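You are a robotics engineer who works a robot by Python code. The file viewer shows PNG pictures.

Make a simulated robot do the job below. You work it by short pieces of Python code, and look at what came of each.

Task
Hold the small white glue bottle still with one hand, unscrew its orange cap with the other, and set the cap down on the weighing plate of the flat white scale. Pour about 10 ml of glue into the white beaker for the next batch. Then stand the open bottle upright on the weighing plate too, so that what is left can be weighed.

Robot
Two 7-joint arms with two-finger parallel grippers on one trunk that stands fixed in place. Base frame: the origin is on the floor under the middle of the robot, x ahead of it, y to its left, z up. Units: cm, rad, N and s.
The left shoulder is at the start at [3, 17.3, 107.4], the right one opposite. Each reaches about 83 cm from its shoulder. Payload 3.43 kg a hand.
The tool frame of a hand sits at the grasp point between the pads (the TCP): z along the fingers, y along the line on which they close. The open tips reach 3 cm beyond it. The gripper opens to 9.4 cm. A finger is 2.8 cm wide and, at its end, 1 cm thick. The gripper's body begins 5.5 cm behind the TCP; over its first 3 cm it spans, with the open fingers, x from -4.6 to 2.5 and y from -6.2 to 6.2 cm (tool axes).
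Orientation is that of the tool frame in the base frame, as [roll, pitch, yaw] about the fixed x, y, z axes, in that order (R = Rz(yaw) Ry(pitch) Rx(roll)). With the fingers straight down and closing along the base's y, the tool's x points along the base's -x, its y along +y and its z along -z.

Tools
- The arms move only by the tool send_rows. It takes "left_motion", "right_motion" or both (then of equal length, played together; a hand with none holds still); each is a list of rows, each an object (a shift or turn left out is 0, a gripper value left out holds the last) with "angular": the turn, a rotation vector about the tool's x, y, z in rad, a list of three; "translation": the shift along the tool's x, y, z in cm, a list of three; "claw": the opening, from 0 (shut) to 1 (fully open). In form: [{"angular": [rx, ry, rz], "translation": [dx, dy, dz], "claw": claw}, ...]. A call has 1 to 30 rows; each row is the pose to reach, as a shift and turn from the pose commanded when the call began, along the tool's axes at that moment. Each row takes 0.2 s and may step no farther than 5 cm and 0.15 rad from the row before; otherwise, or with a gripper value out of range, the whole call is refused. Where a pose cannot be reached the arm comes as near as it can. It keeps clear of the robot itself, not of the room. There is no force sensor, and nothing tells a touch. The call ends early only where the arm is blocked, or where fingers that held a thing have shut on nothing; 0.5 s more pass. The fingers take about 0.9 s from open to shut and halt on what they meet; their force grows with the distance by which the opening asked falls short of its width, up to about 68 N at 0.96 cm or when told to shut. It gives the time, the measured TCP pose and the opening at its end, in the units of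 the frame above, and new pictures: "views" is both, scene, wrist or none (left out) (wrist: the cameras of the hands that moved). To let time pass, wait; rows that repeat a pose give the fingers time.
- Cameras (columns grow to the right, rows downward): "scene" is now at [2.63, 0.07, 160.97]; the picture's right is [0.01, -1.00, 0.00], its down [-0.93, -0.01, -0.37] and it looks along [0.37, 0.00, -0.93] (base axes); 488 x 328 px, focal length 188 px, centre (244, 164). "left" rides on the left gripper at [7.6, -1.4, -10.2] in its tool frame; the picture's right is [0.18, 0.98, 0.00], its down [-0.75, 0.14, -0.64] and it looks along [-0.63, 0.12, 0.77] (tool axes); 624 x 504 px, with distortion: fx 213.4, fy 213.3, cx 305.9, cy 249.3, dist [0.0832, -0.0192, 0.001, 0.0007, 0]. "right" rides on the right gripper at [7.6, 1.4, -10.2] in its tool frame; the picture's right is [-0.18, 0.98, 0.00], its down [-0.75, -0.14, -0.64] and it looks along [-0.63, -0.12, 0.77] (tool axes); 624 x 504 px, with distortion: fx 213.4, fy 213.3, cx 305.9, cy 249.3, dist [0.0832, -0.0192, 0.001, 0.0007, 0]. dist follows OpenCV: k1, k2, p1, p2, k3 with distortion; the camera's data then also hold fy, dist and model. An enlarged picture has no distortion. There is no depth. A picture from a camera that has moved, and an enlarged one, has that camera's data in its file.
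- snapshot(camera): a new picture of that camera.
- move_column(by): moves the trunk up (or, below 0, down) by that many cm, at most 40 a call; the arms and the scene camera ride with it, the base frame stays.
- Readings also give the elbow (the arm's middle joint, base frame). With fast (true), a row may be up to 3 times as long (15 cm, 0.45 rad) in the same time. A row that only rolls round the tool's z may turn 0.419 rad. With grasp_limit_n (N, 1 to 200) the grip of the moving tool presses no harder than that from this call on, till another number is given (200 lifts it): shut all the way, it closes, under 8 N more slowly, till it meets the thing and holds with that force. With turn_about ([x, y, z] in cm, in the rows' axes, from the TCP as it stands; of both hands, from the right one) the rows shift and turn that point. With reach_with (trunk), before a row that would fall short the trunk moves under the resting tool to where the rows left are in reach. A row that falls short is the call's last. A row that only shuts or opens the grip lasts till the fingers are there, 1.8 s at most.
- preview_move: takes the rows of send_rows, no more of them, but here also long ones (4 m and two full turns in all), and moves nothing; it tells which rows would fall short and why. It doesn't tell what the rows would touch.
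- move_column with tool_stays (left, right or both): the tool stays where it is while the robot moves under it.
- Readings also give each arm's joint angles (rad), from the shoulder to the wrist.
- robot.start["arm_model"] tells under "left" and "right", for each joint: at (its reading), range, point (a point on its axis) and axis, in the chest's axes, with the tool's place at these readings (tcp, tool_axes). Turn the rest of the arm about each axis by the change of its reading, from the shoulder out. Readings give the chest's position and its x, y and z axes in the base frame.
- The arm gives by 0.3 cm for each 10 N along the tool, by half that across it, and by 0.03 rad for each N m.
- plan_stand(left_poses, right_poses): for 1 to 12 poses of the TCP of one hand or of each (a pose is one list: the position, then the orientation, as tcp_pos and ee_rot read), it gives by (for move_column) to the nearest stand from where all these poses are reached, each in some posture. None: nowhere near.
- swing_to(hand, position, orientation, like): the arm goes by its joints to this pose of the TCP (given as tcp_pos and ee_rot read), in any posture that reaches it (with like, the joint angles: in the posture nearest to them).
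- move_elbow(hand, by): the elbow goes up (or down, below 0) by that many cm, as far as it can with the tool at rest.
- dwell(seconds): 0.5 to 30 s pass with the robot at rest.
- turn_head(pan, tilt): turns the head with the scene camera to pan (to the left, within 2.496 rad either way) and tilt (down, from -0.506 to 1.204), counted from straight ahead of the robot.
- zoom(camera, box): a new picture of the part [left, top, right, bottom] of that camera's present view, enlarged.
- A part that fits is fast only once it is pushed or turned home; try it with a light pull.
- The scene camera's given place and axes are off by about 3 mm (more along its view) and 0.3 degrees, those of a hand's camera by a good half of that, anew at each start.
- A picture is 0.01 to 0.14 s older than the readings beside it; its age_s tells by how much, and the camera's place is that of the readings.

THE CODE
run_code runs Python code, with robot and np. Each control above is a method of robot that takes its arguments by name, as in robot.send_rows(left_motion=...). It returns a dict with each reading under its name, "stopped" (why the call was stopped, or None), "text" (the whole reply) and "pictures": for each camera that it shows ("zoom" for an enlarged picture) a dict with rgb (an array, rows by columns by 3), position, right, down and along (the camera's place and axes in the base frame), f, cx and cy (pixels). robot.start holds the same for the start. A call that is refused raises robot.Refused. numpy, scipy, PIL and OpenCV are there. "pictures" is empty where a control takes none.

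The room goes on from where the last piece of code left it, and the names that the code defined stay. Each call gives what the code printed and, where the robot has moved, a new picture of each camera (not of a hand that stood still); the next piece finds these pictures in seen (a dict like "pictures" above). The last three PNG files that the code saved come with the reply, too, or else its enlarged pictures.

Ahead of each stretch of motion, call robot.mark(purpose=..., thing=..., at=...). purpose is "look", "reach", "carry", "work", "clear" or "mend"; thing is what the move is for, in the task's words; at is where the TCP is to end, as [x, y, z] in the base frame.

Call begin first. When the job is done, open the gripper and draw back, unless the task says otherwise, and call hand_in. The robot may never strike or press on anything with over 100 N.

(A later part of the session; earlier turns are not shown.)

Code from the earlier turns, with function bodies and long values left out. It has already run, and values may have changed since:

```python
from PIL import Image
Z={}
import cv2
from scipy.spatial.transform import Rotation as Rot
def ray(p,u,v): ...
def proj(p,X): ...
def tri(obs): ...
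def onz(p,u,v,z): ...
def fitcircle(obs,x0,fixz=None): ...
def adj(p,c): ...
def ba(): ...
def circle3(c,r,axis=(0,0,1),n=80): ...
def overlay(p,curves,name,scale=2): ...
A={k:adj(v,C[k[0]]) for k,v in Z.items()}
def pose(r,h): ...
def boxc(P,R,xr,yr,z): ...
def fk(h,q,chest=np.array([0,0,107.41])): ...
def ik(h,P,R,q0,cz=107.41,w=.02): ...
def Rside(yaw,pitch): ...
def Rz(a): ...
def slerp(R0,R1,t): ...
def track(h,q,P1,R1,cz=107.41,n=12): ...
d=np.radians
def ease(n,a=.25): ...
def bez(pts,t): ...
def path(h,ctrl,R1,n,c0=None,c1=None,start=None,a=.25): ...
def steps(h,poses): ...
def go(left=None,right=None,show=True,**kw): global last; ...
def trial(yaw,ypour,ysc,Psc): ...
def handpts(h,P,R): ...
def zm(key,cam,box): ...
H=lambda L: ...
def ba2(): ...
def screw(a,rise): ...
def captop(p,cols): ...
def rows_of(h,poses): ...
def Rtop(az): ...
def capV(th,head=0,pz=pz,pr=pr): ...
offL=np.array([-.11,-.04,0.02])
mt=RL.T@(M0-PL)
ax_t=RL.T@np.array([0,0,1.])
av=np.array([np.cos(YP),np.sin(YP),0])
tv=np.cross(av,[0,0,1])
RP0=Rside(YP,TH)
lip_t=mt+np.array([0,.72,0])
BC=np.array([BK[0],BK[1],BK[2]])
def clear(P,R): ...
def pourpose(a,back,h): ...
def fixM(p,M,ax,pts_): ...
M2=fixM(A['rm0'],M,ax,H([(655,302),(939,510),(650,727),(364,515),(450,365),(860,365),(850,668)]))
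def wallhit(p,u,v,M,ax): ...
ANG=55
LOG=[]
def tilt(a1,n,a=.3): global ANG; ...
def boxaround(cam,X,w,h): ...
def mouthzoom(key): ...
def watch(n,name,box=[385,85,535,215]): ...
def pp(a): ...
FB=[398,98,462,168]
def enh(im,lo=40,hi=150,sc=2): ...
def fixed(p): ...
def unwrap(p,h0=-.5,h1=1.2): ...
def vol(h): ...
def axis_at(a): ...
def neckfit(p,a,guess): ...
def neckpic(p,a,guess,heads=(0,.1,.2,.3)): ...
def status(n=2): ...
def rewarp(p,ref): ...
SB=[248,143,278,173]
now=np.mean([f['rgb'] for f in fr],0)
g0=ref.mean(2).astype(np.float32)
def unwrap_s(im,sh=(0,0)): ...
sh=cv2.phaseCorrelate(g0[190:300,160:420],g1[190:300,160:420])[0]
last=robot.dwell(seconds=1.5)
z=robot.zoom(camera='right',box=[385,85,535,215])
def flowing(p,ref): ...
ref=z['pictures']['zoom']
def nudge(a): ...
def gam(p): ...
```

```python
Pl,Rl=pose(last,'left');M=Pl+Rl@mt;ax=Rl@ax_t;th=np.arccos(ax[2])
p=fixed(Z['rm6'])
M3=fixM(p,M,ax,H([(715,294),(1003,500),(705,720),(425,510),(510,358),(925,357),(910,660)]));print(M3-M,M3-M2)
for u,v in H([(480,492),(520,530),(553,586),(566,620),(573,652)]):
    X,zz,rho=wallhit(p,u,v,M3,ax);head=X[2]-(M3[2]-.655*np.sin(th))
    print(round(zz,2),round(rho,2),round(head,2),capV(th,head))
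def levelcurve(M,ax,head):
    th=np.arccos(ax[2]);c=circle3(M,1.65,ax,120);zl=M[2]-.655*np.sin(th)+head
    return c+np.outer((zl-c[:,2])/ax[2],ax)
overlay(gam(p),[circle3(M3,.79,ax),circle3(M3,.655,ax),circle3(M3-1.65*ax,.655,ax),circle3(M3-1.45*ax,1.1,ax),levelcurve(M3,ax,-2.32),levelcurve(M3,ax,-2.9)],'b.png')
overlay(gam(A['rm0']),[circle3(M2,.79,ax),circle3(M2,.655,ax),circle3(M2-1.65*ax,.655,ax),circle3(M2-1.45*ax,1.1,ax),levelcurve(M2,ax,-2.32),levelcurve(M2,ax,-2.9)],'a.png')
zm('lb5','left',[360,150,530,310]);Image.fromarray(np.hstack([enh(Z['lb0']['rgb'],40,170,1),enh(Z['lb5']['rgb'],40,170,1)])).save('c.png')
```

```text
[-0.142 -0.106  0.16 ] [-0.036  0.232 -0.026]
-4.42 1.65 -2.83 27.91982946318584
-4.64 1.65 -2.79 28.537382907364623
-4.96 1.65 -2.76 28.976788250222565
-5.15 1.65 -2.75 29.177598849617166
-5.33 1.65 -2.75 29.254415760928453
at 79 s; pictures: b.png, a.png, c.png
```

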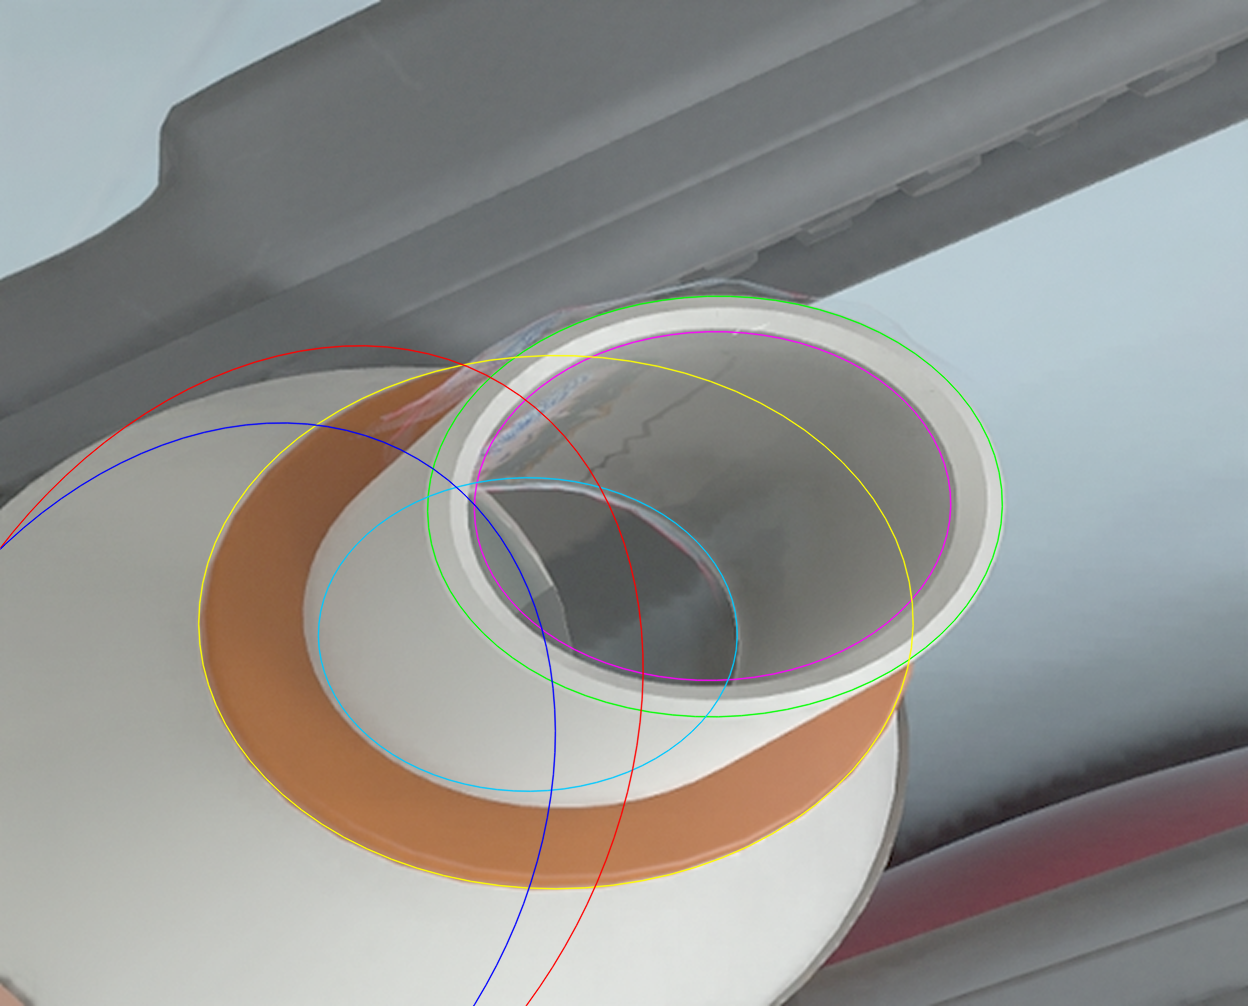

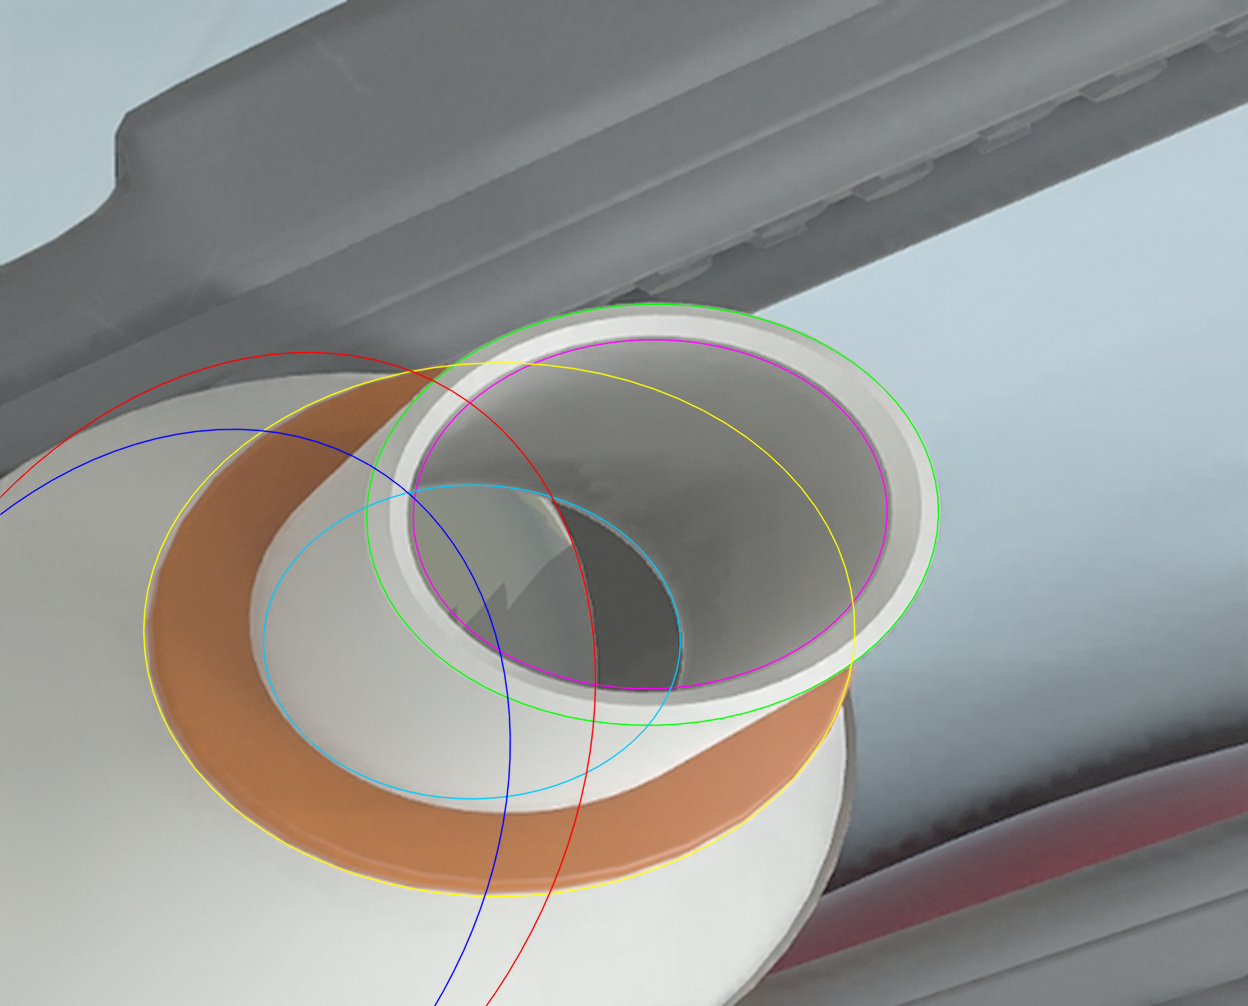

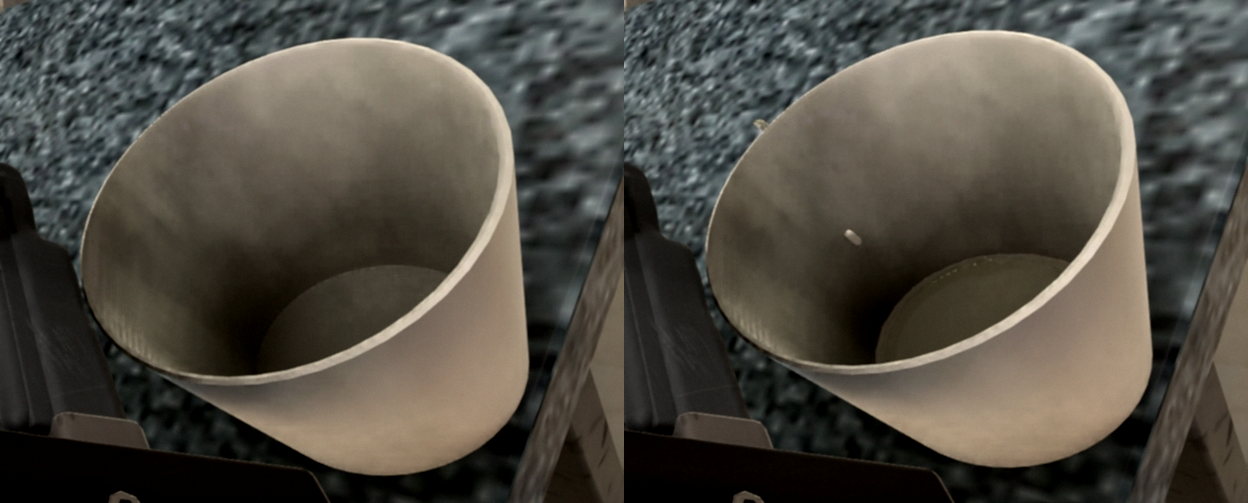

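```python
tilt(90.1,12,a=.4)
status(3)
```

```text
left err [-0.056  0.108  0.007] [-0.001  0.003 -0.003]
right err [0.21 0.19 0.05] [ 0.004 -0.003  0.004]
t 81.4 tilt 89.92680697181596 mouth [38.787 -7.975 86.412] [0.049, 1.272, 0.059, 2.274, 2.478, 1.627, -2.14]
at 84 s; pictures: scene, left, w.png, n.png, rf.png
```

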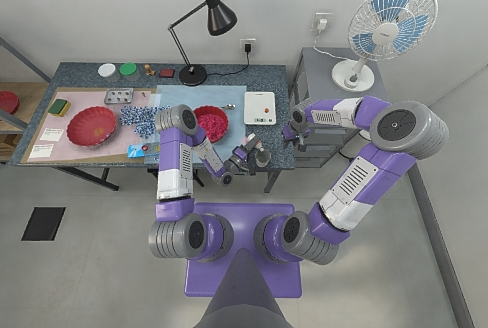

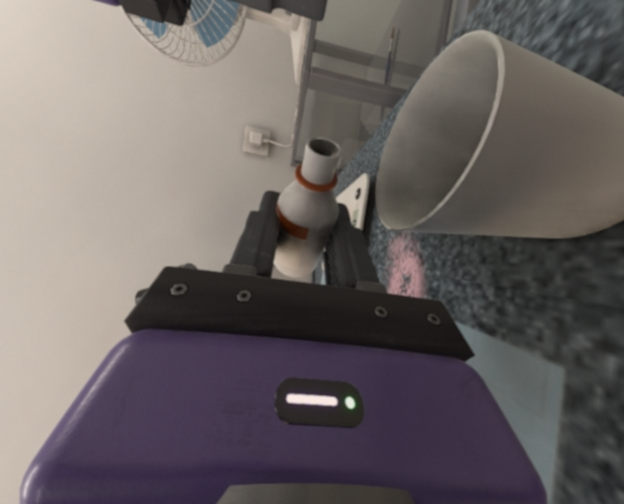

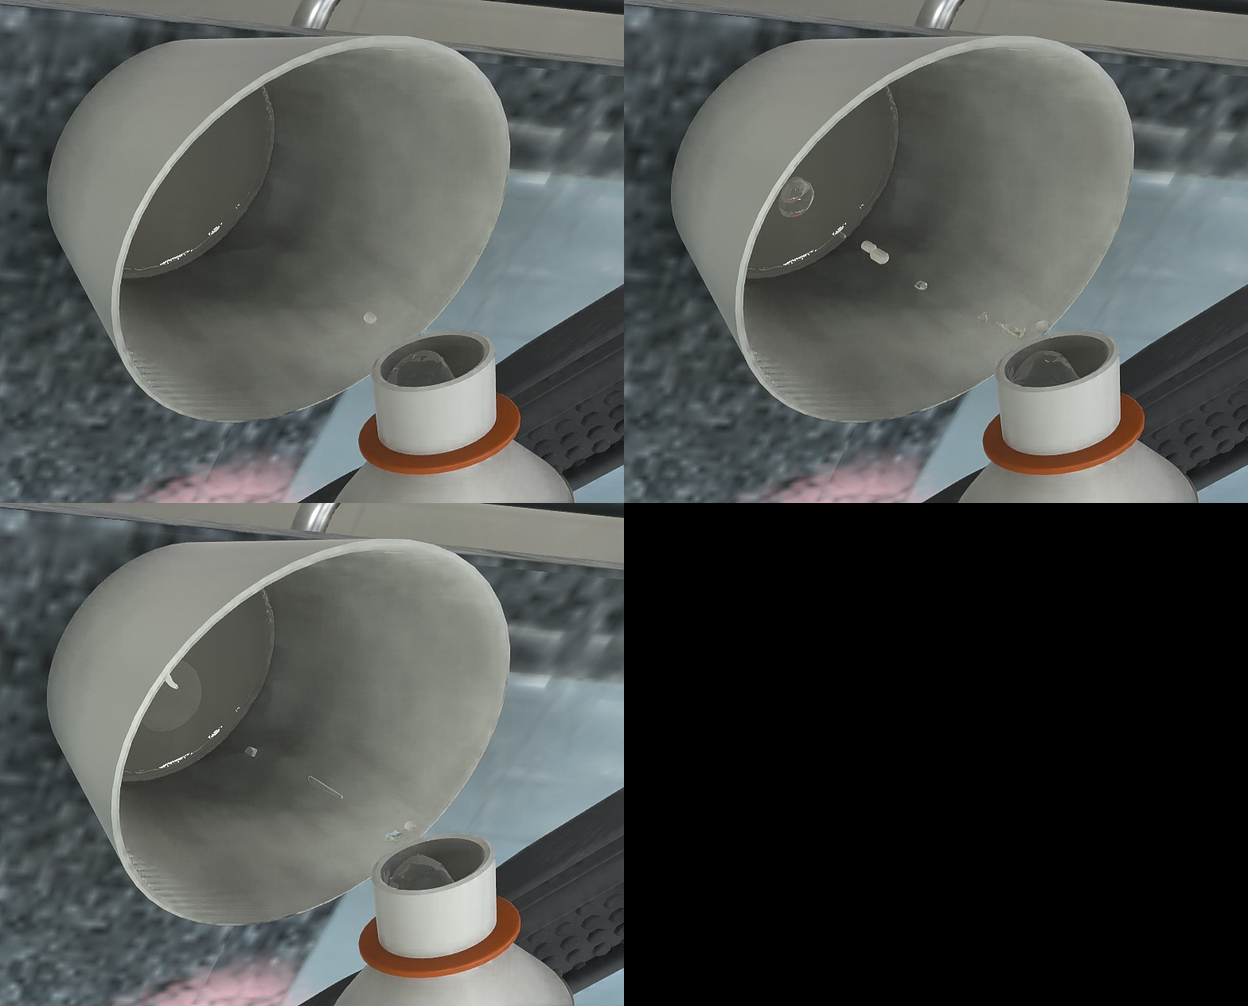

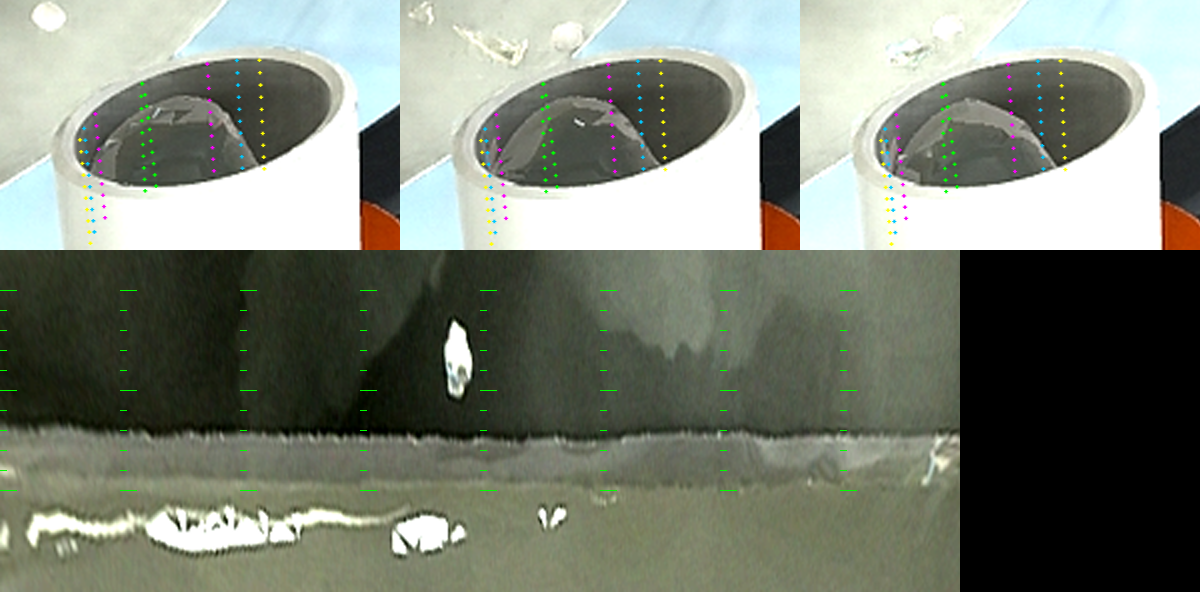

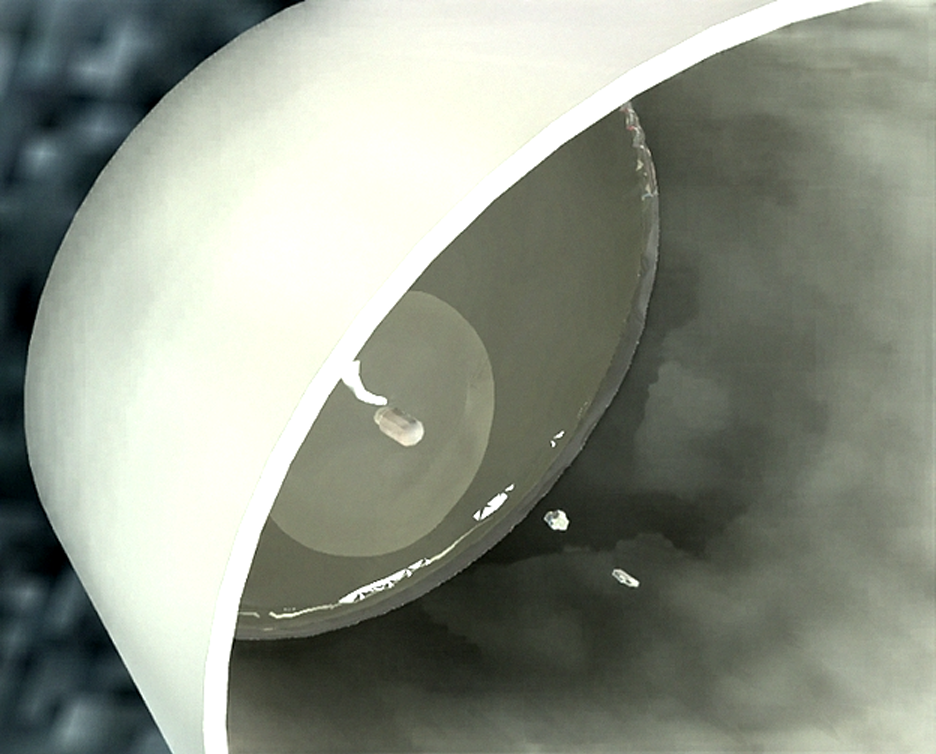

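```python
last=robot.dwell(seconds=2);print(last['clock'])
status(3)
```

```text
86.6
at 87 s; pictures: scene, w.png, n.png, rf.png
```

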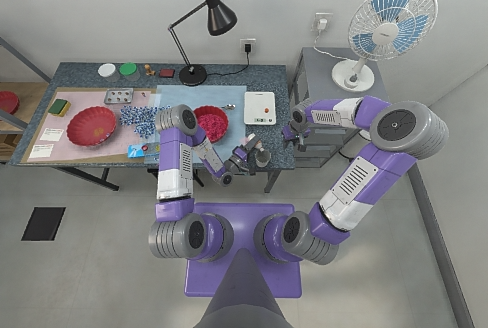

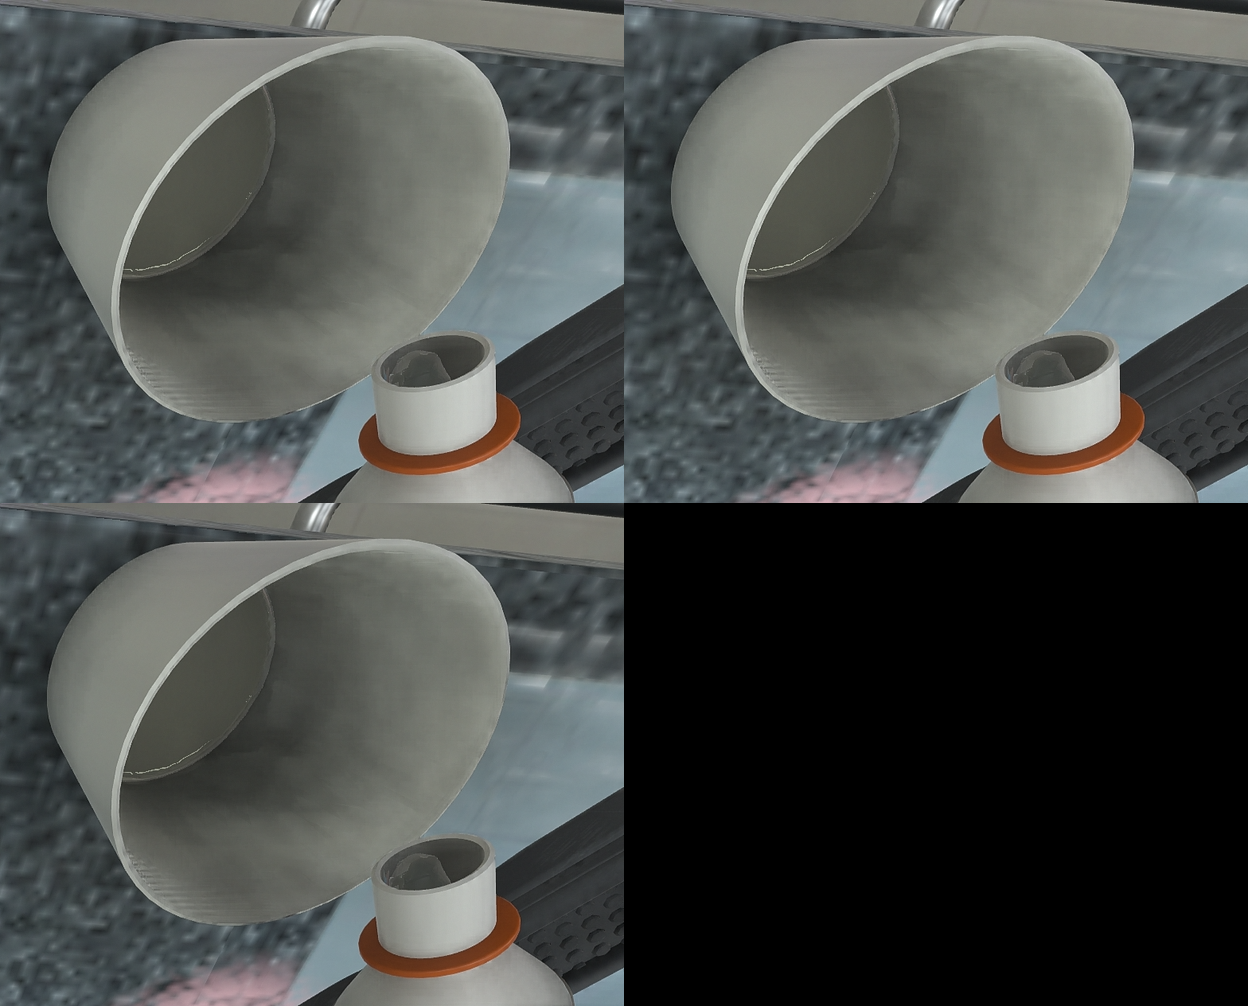

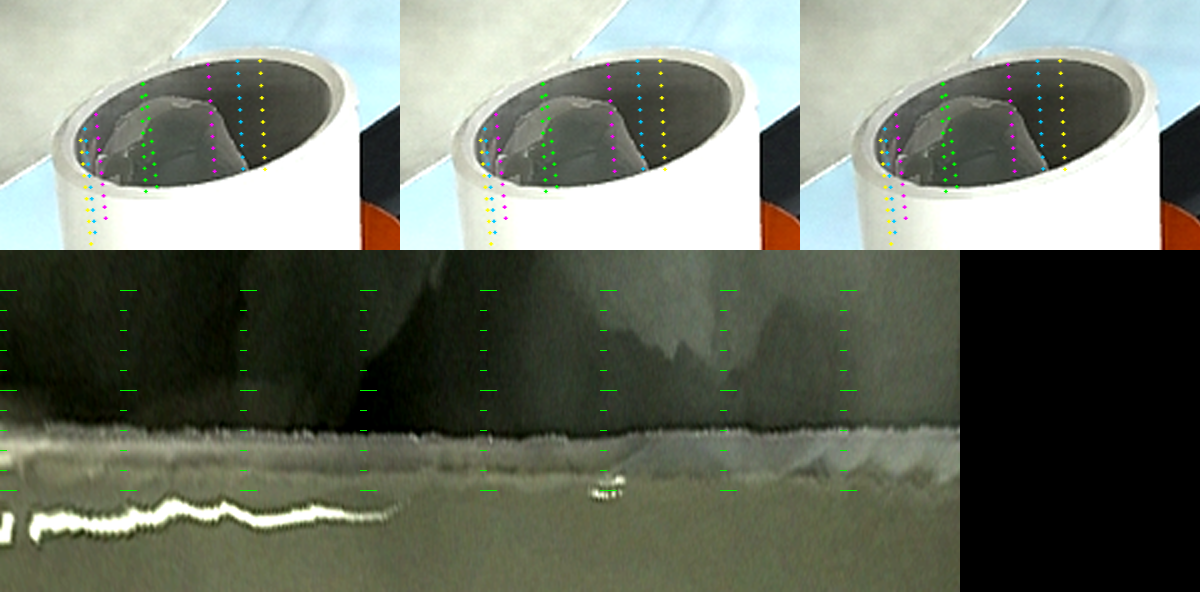

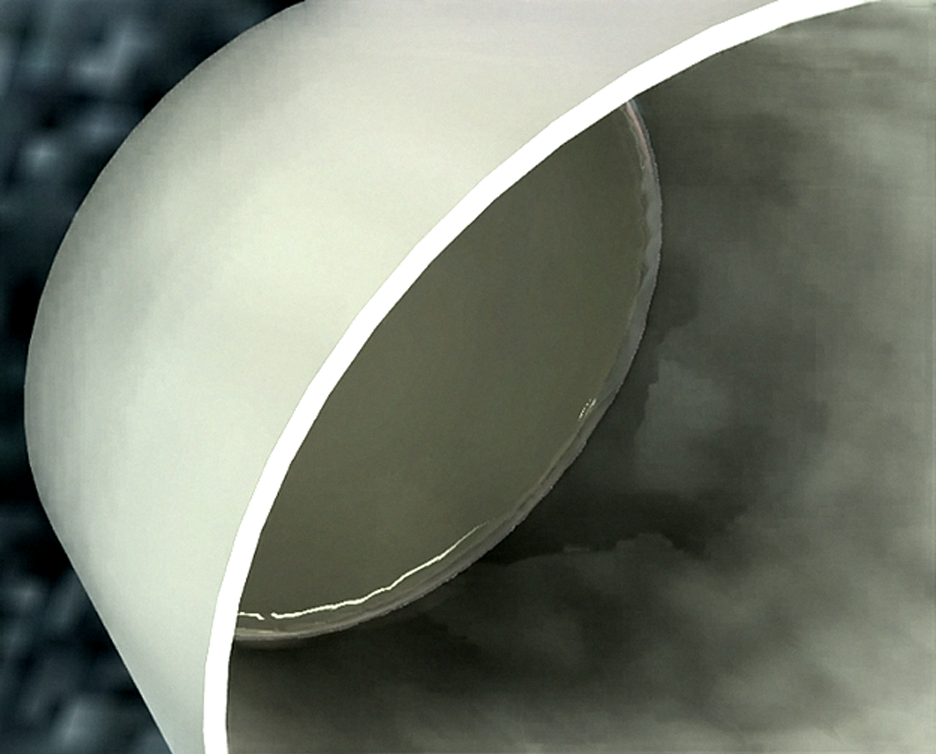

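```python
fr=[robot.zoom(camera='scene',box=SB)['pictures']['zoom'] for i in range(4)]
now2=np.mean([f['rgb'] for f in fr],0);sh2=cv2.phaseCorrelate(g0[190:300,160:420],now2.mean(2).astype(np.float32)[190:300,160:420])[0]
Image.fromarray(np.vstack([unwrap_s(ref_) for ref_ in [Z['s4']['rgb']]]+[unwrap_s(now,sh),unwrap_s(now2,sh2)])).save('u.png')
tilt(55,10)
zm('rm7','right',[480,180,560,245]);zm('rf7','right',FB);zm('lb7','left',[360,150,530,310])
overlay(gam(A['rm7']),[],'a.png')
Image.fromarray(np.hstack([enh(Z['lb5']['rgb'],40,170,1),enh(Z['lb7']['rgb'],40,170,1)])).save('c.png')
```

```text
left err [-0.064  0.055 -0.015] [-0.004 -0.    -0.004]
right err [0.2  0.2  0.06] [ 0.004 -0.003  0.004]
t 88.9 tilt 54.893180130969355 mouth [39.527 -7.493 89.165] [0.187, 1.183, 0.195, 2.323, 2.501, 1.349, -1.634]
at 90 s; pictures: scene, left, u.png, a.png, c.png
```

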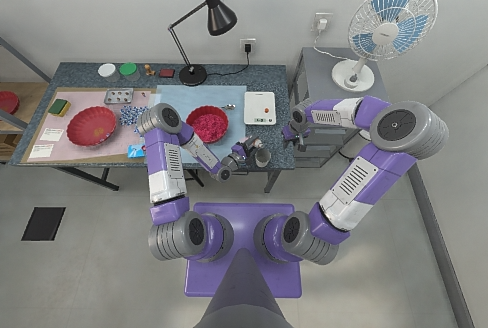

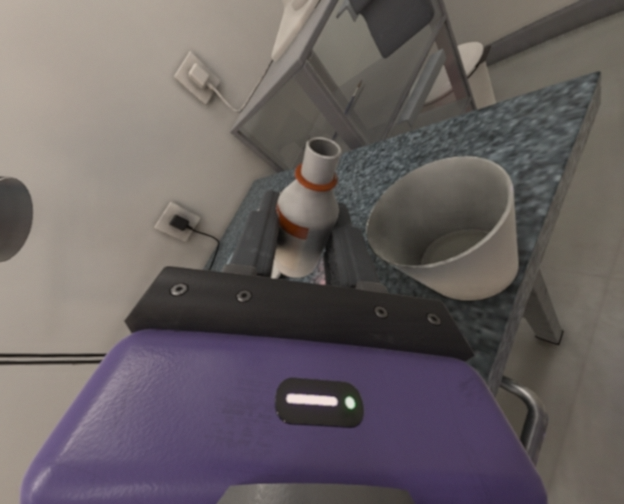

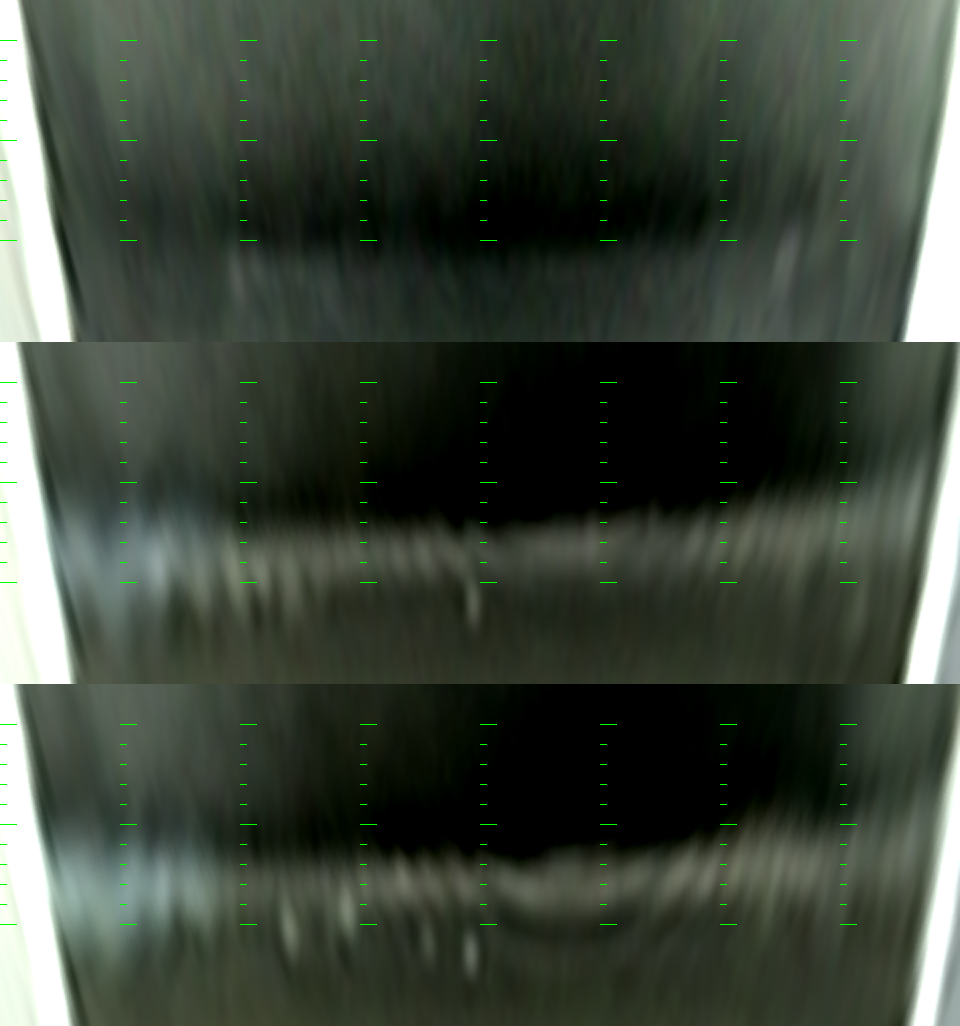

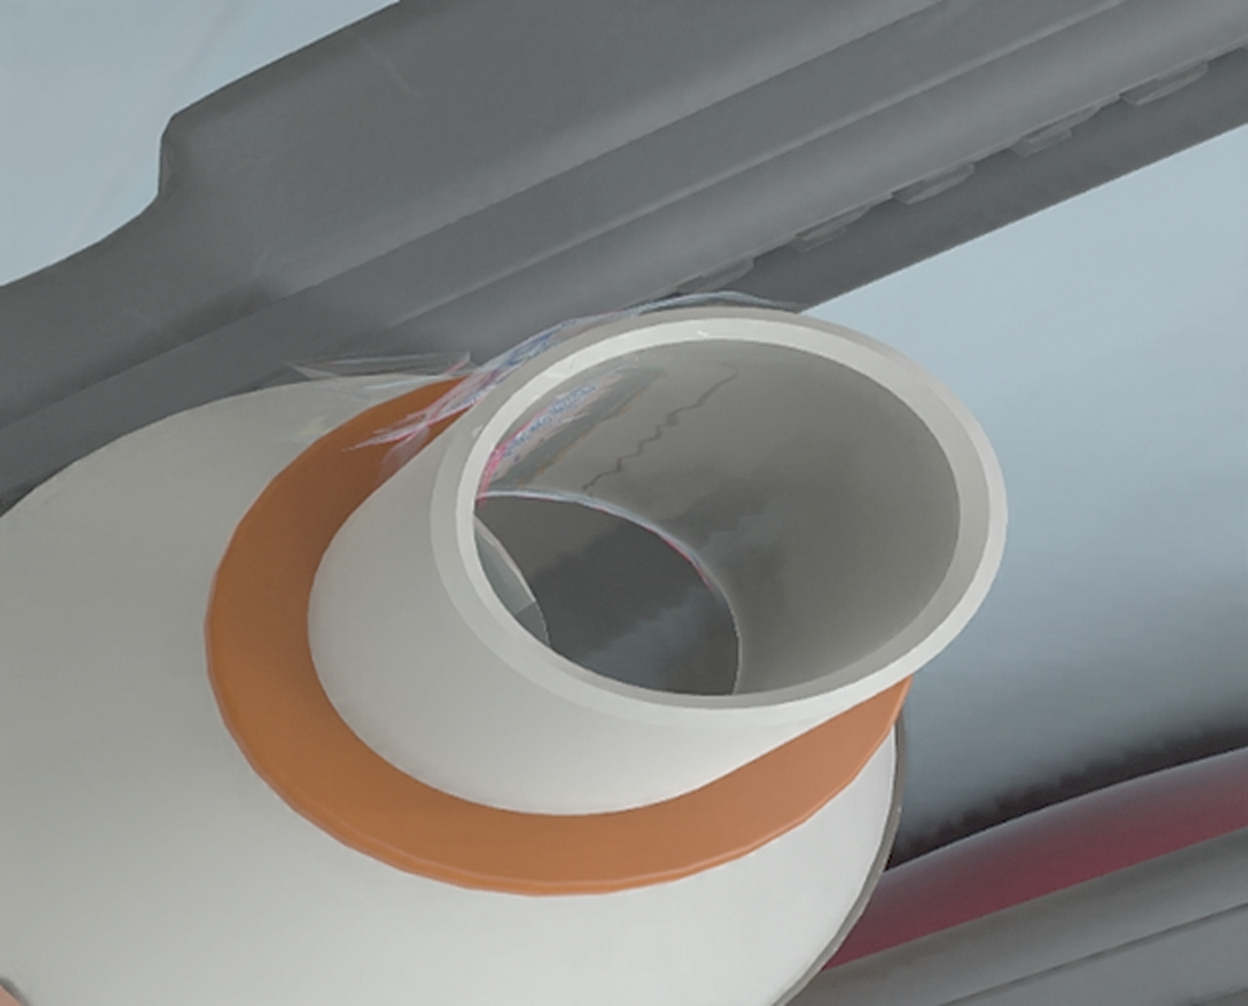

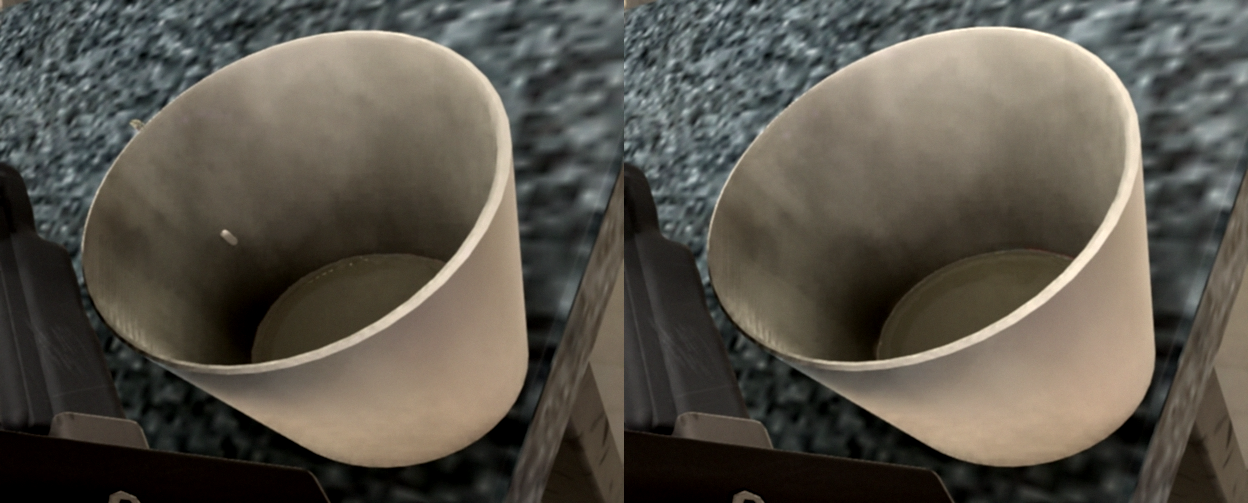

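```python
Pl,Rl=pose(last,'left');M=Pl+Rl@mt;ax7=Rl@ax_t;th=np.arccos(ax7[2])
p=fixed(Z['rm7'])
M4=fixM(p,M,ax7,H([(720,305),(1007,510),(710,729),(430,519),(515,368),(930,367),(914,669)]));print(M4-M,M4-M2,ax7,ax)
for u,v in H([(477,518),(510,556),(536,600),(546,630),(550,646)]):
    X,zz,rho=wallhit(p,u,v,M4,ax7);head=X[2]-(M4[2]-.655*np.sin(th))
    print(round(zz,2),round(rho,2),round(head,2),capV(th,head))
overlay(gam(p),[circle3(M4,.79,ax7),circle3(M4,.655,ax7),circle3(M4-1.65*ax7,.655,ax7),circle3(M4-1.45*ax7,1.1,ax7),levelcurve(M4,ax7,-2.32),levelcurve(M4,ax7,-2.9),circle3(M4-3.35*ax7,1.78,ax7)],'b.png')
overlay(gam(A['rm0']),[circle3(M2,.79,ax),circle3(M2,.655,ax),circle3(M2-1.65*ax,.655,ax),circle3(M2-1.45*ax,1.1,ax),levelcurve(M2,ax,-2.32),levelcurve(M2,ax,-2.9),circle3(M2-3.35*ax,1.78,ax)],'a.png')
Image.fromarray(np.vstack([unwrap(Z[k]) for k in('rb1','rf5','rf7')])).save('u.png')
```

```text
[-0.111 -0.125  0.118] [-0.001  0.273 -0.022] [-0.673 -0.465  0.575] [-0.672 -0.469  0.573]
-4.62 1.65 -2.92 26.85868487691713
-4.85 1.65 -2.9 27.250363206113
-5.1 1.65 -2.87 27.643870640488387
-5.28 1.65 -2.87 27.676162463211664
-5.38 1.65 -2.87 27.6840349429306
at 90 s; pictures: b.png, a.png, u.png
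```

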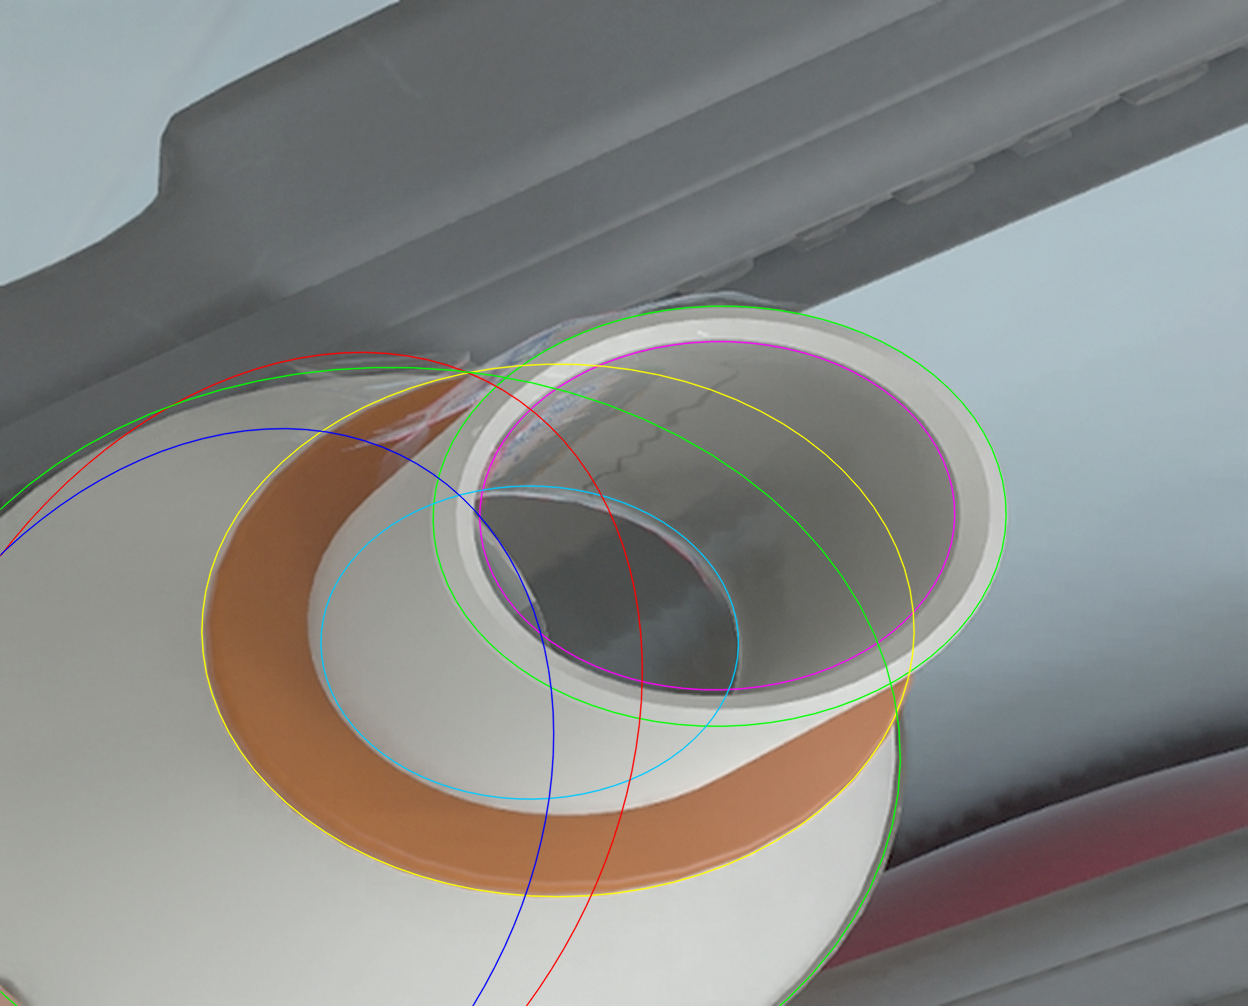

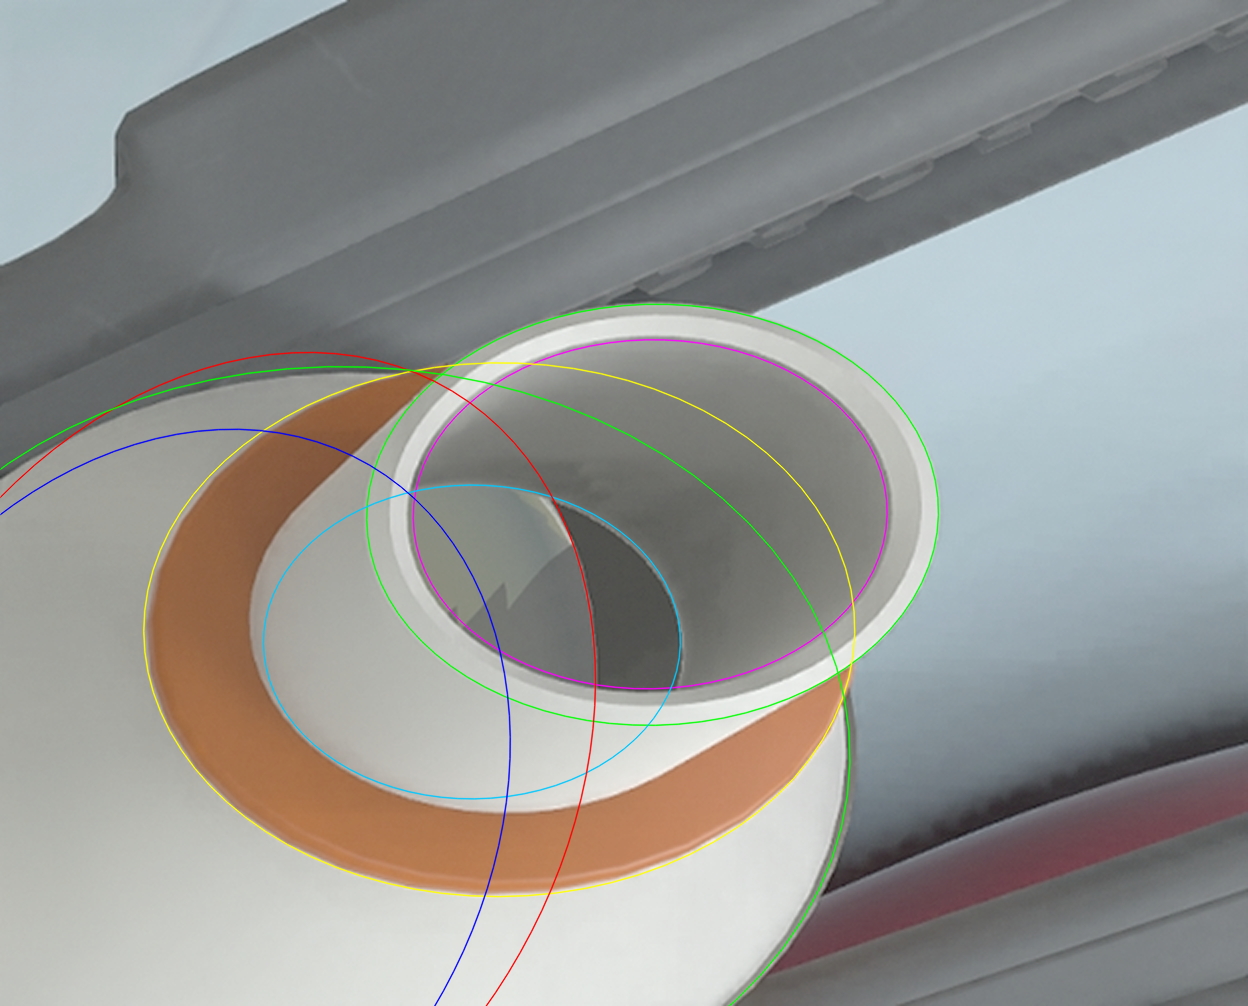

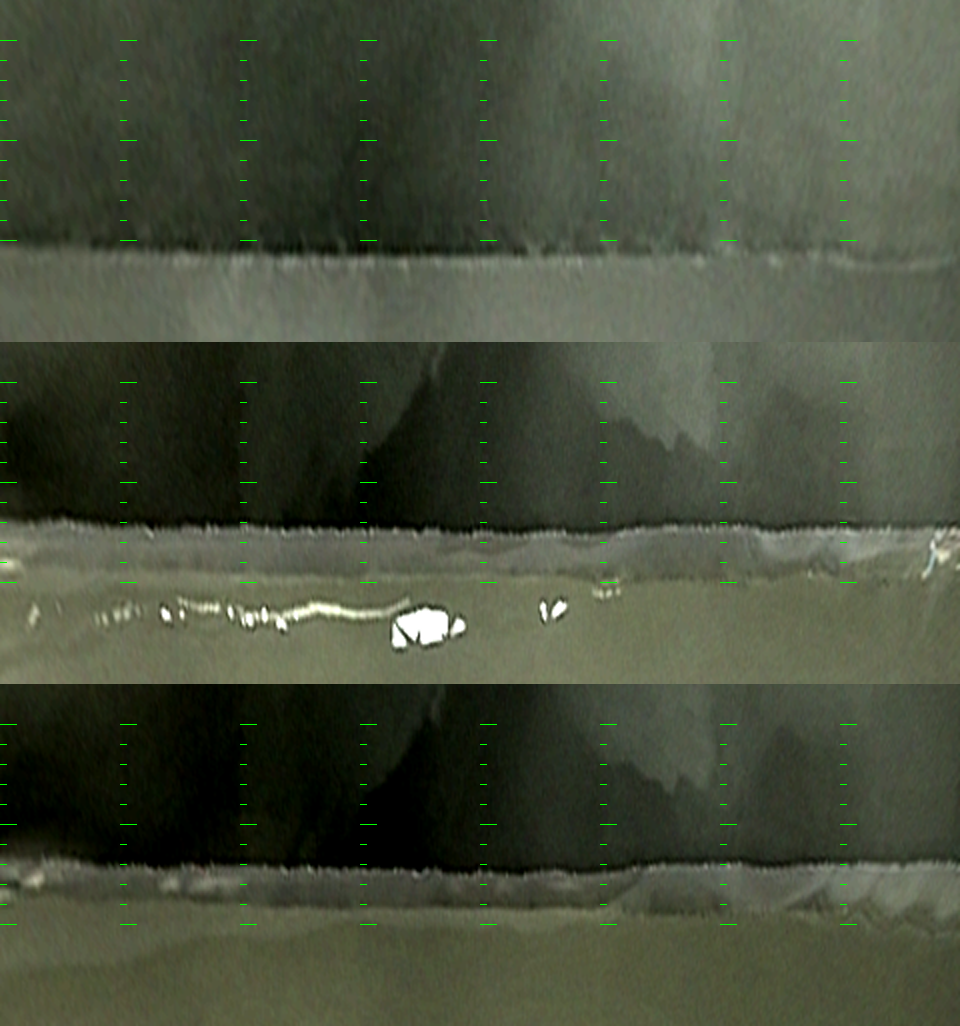

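```python
def ppb(a):
    u=np.clip((91.9-a)/(91.9-55),0,1)
    R=Rz(d(4)*u)@Rot.from_rotvec(av*d(a)).as_matrix()@RP0
    h=np.interp(a,[30,50,60,70,80,86,90,100],[7.9,7.0,6.2,5.3,4.3,3.6,3.3,2.6])
    return BC-.7*tv+[0,0,h]-R@lip_t-offL,R
back=[ppb(91.9+(55-91.9)*t) for t in ease(10,.3)]
print([np.round(clear(P+offL,R)[0],2) for P,R in back])
r=tilt(91.9,12,a=.4);t0=r['clock'];n0=len(LOG)
for i in range(5):
    LOG.append((ANG,robot.zoom(camera='right',box=[385,85,535,215])['pictures']['zoom']))
last=robot.dwell(seconds=.5);print(last['clock']-t0)
if last['clock']-t0<3.3: last=robot.dwell(seconds=3.9-(last['clock']-t0))
r=go(back,show=False);ANG=55;print(r['clock'])
zm('rf8','right',FB);zm('lb8','left',[360,150,530,310]);mouthzoom('rm8')
ims=[p['rgb'] for a,p in LOG[n0:]]+[Z['lb8']['rgb']]
Image.fromarray(np.vstack([np.hstack(ims[i:i+2]) for i in(0,2,4)])).save('w.png')
overlay(gam(A['rm8']),[],'a.png')
Image.fromarray(np.vstack([unwrap(Z[k]) for k in('rb1','rf7','rf8')])).save('u.png')
```

```text
[np.float64(1.06), np.float64(0.98), np.float64(0.97), np.float64(1.13), np.float64(1.3), np.float64(1.43), np.float64(1.32), np.float64(1.3), np.float64(1.27), np.float64(1.2)]
left err [-0.175 -0.048  0.028] [-0.001  0.003 -0.001]
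right err [0.2  0.2  0.06] [ 0.004 -0.003  0.004]
t 92.7 tilt 91.70572892089251 mouth [38.657 -8.15  86.309] [0.031, 1.279, 0.047, 2.269, 2.482, 1.648, -2.161]
3.0999999999999943
left err [-0.094  0.088 -0.005] [-0.001 -0.    -0.003]
right err [0.21 0.19 0.06] [ 0.004 -0.003  0.004]
98.9
at 100 s; pictures: scene, left, w.png, a.png, u.png
```

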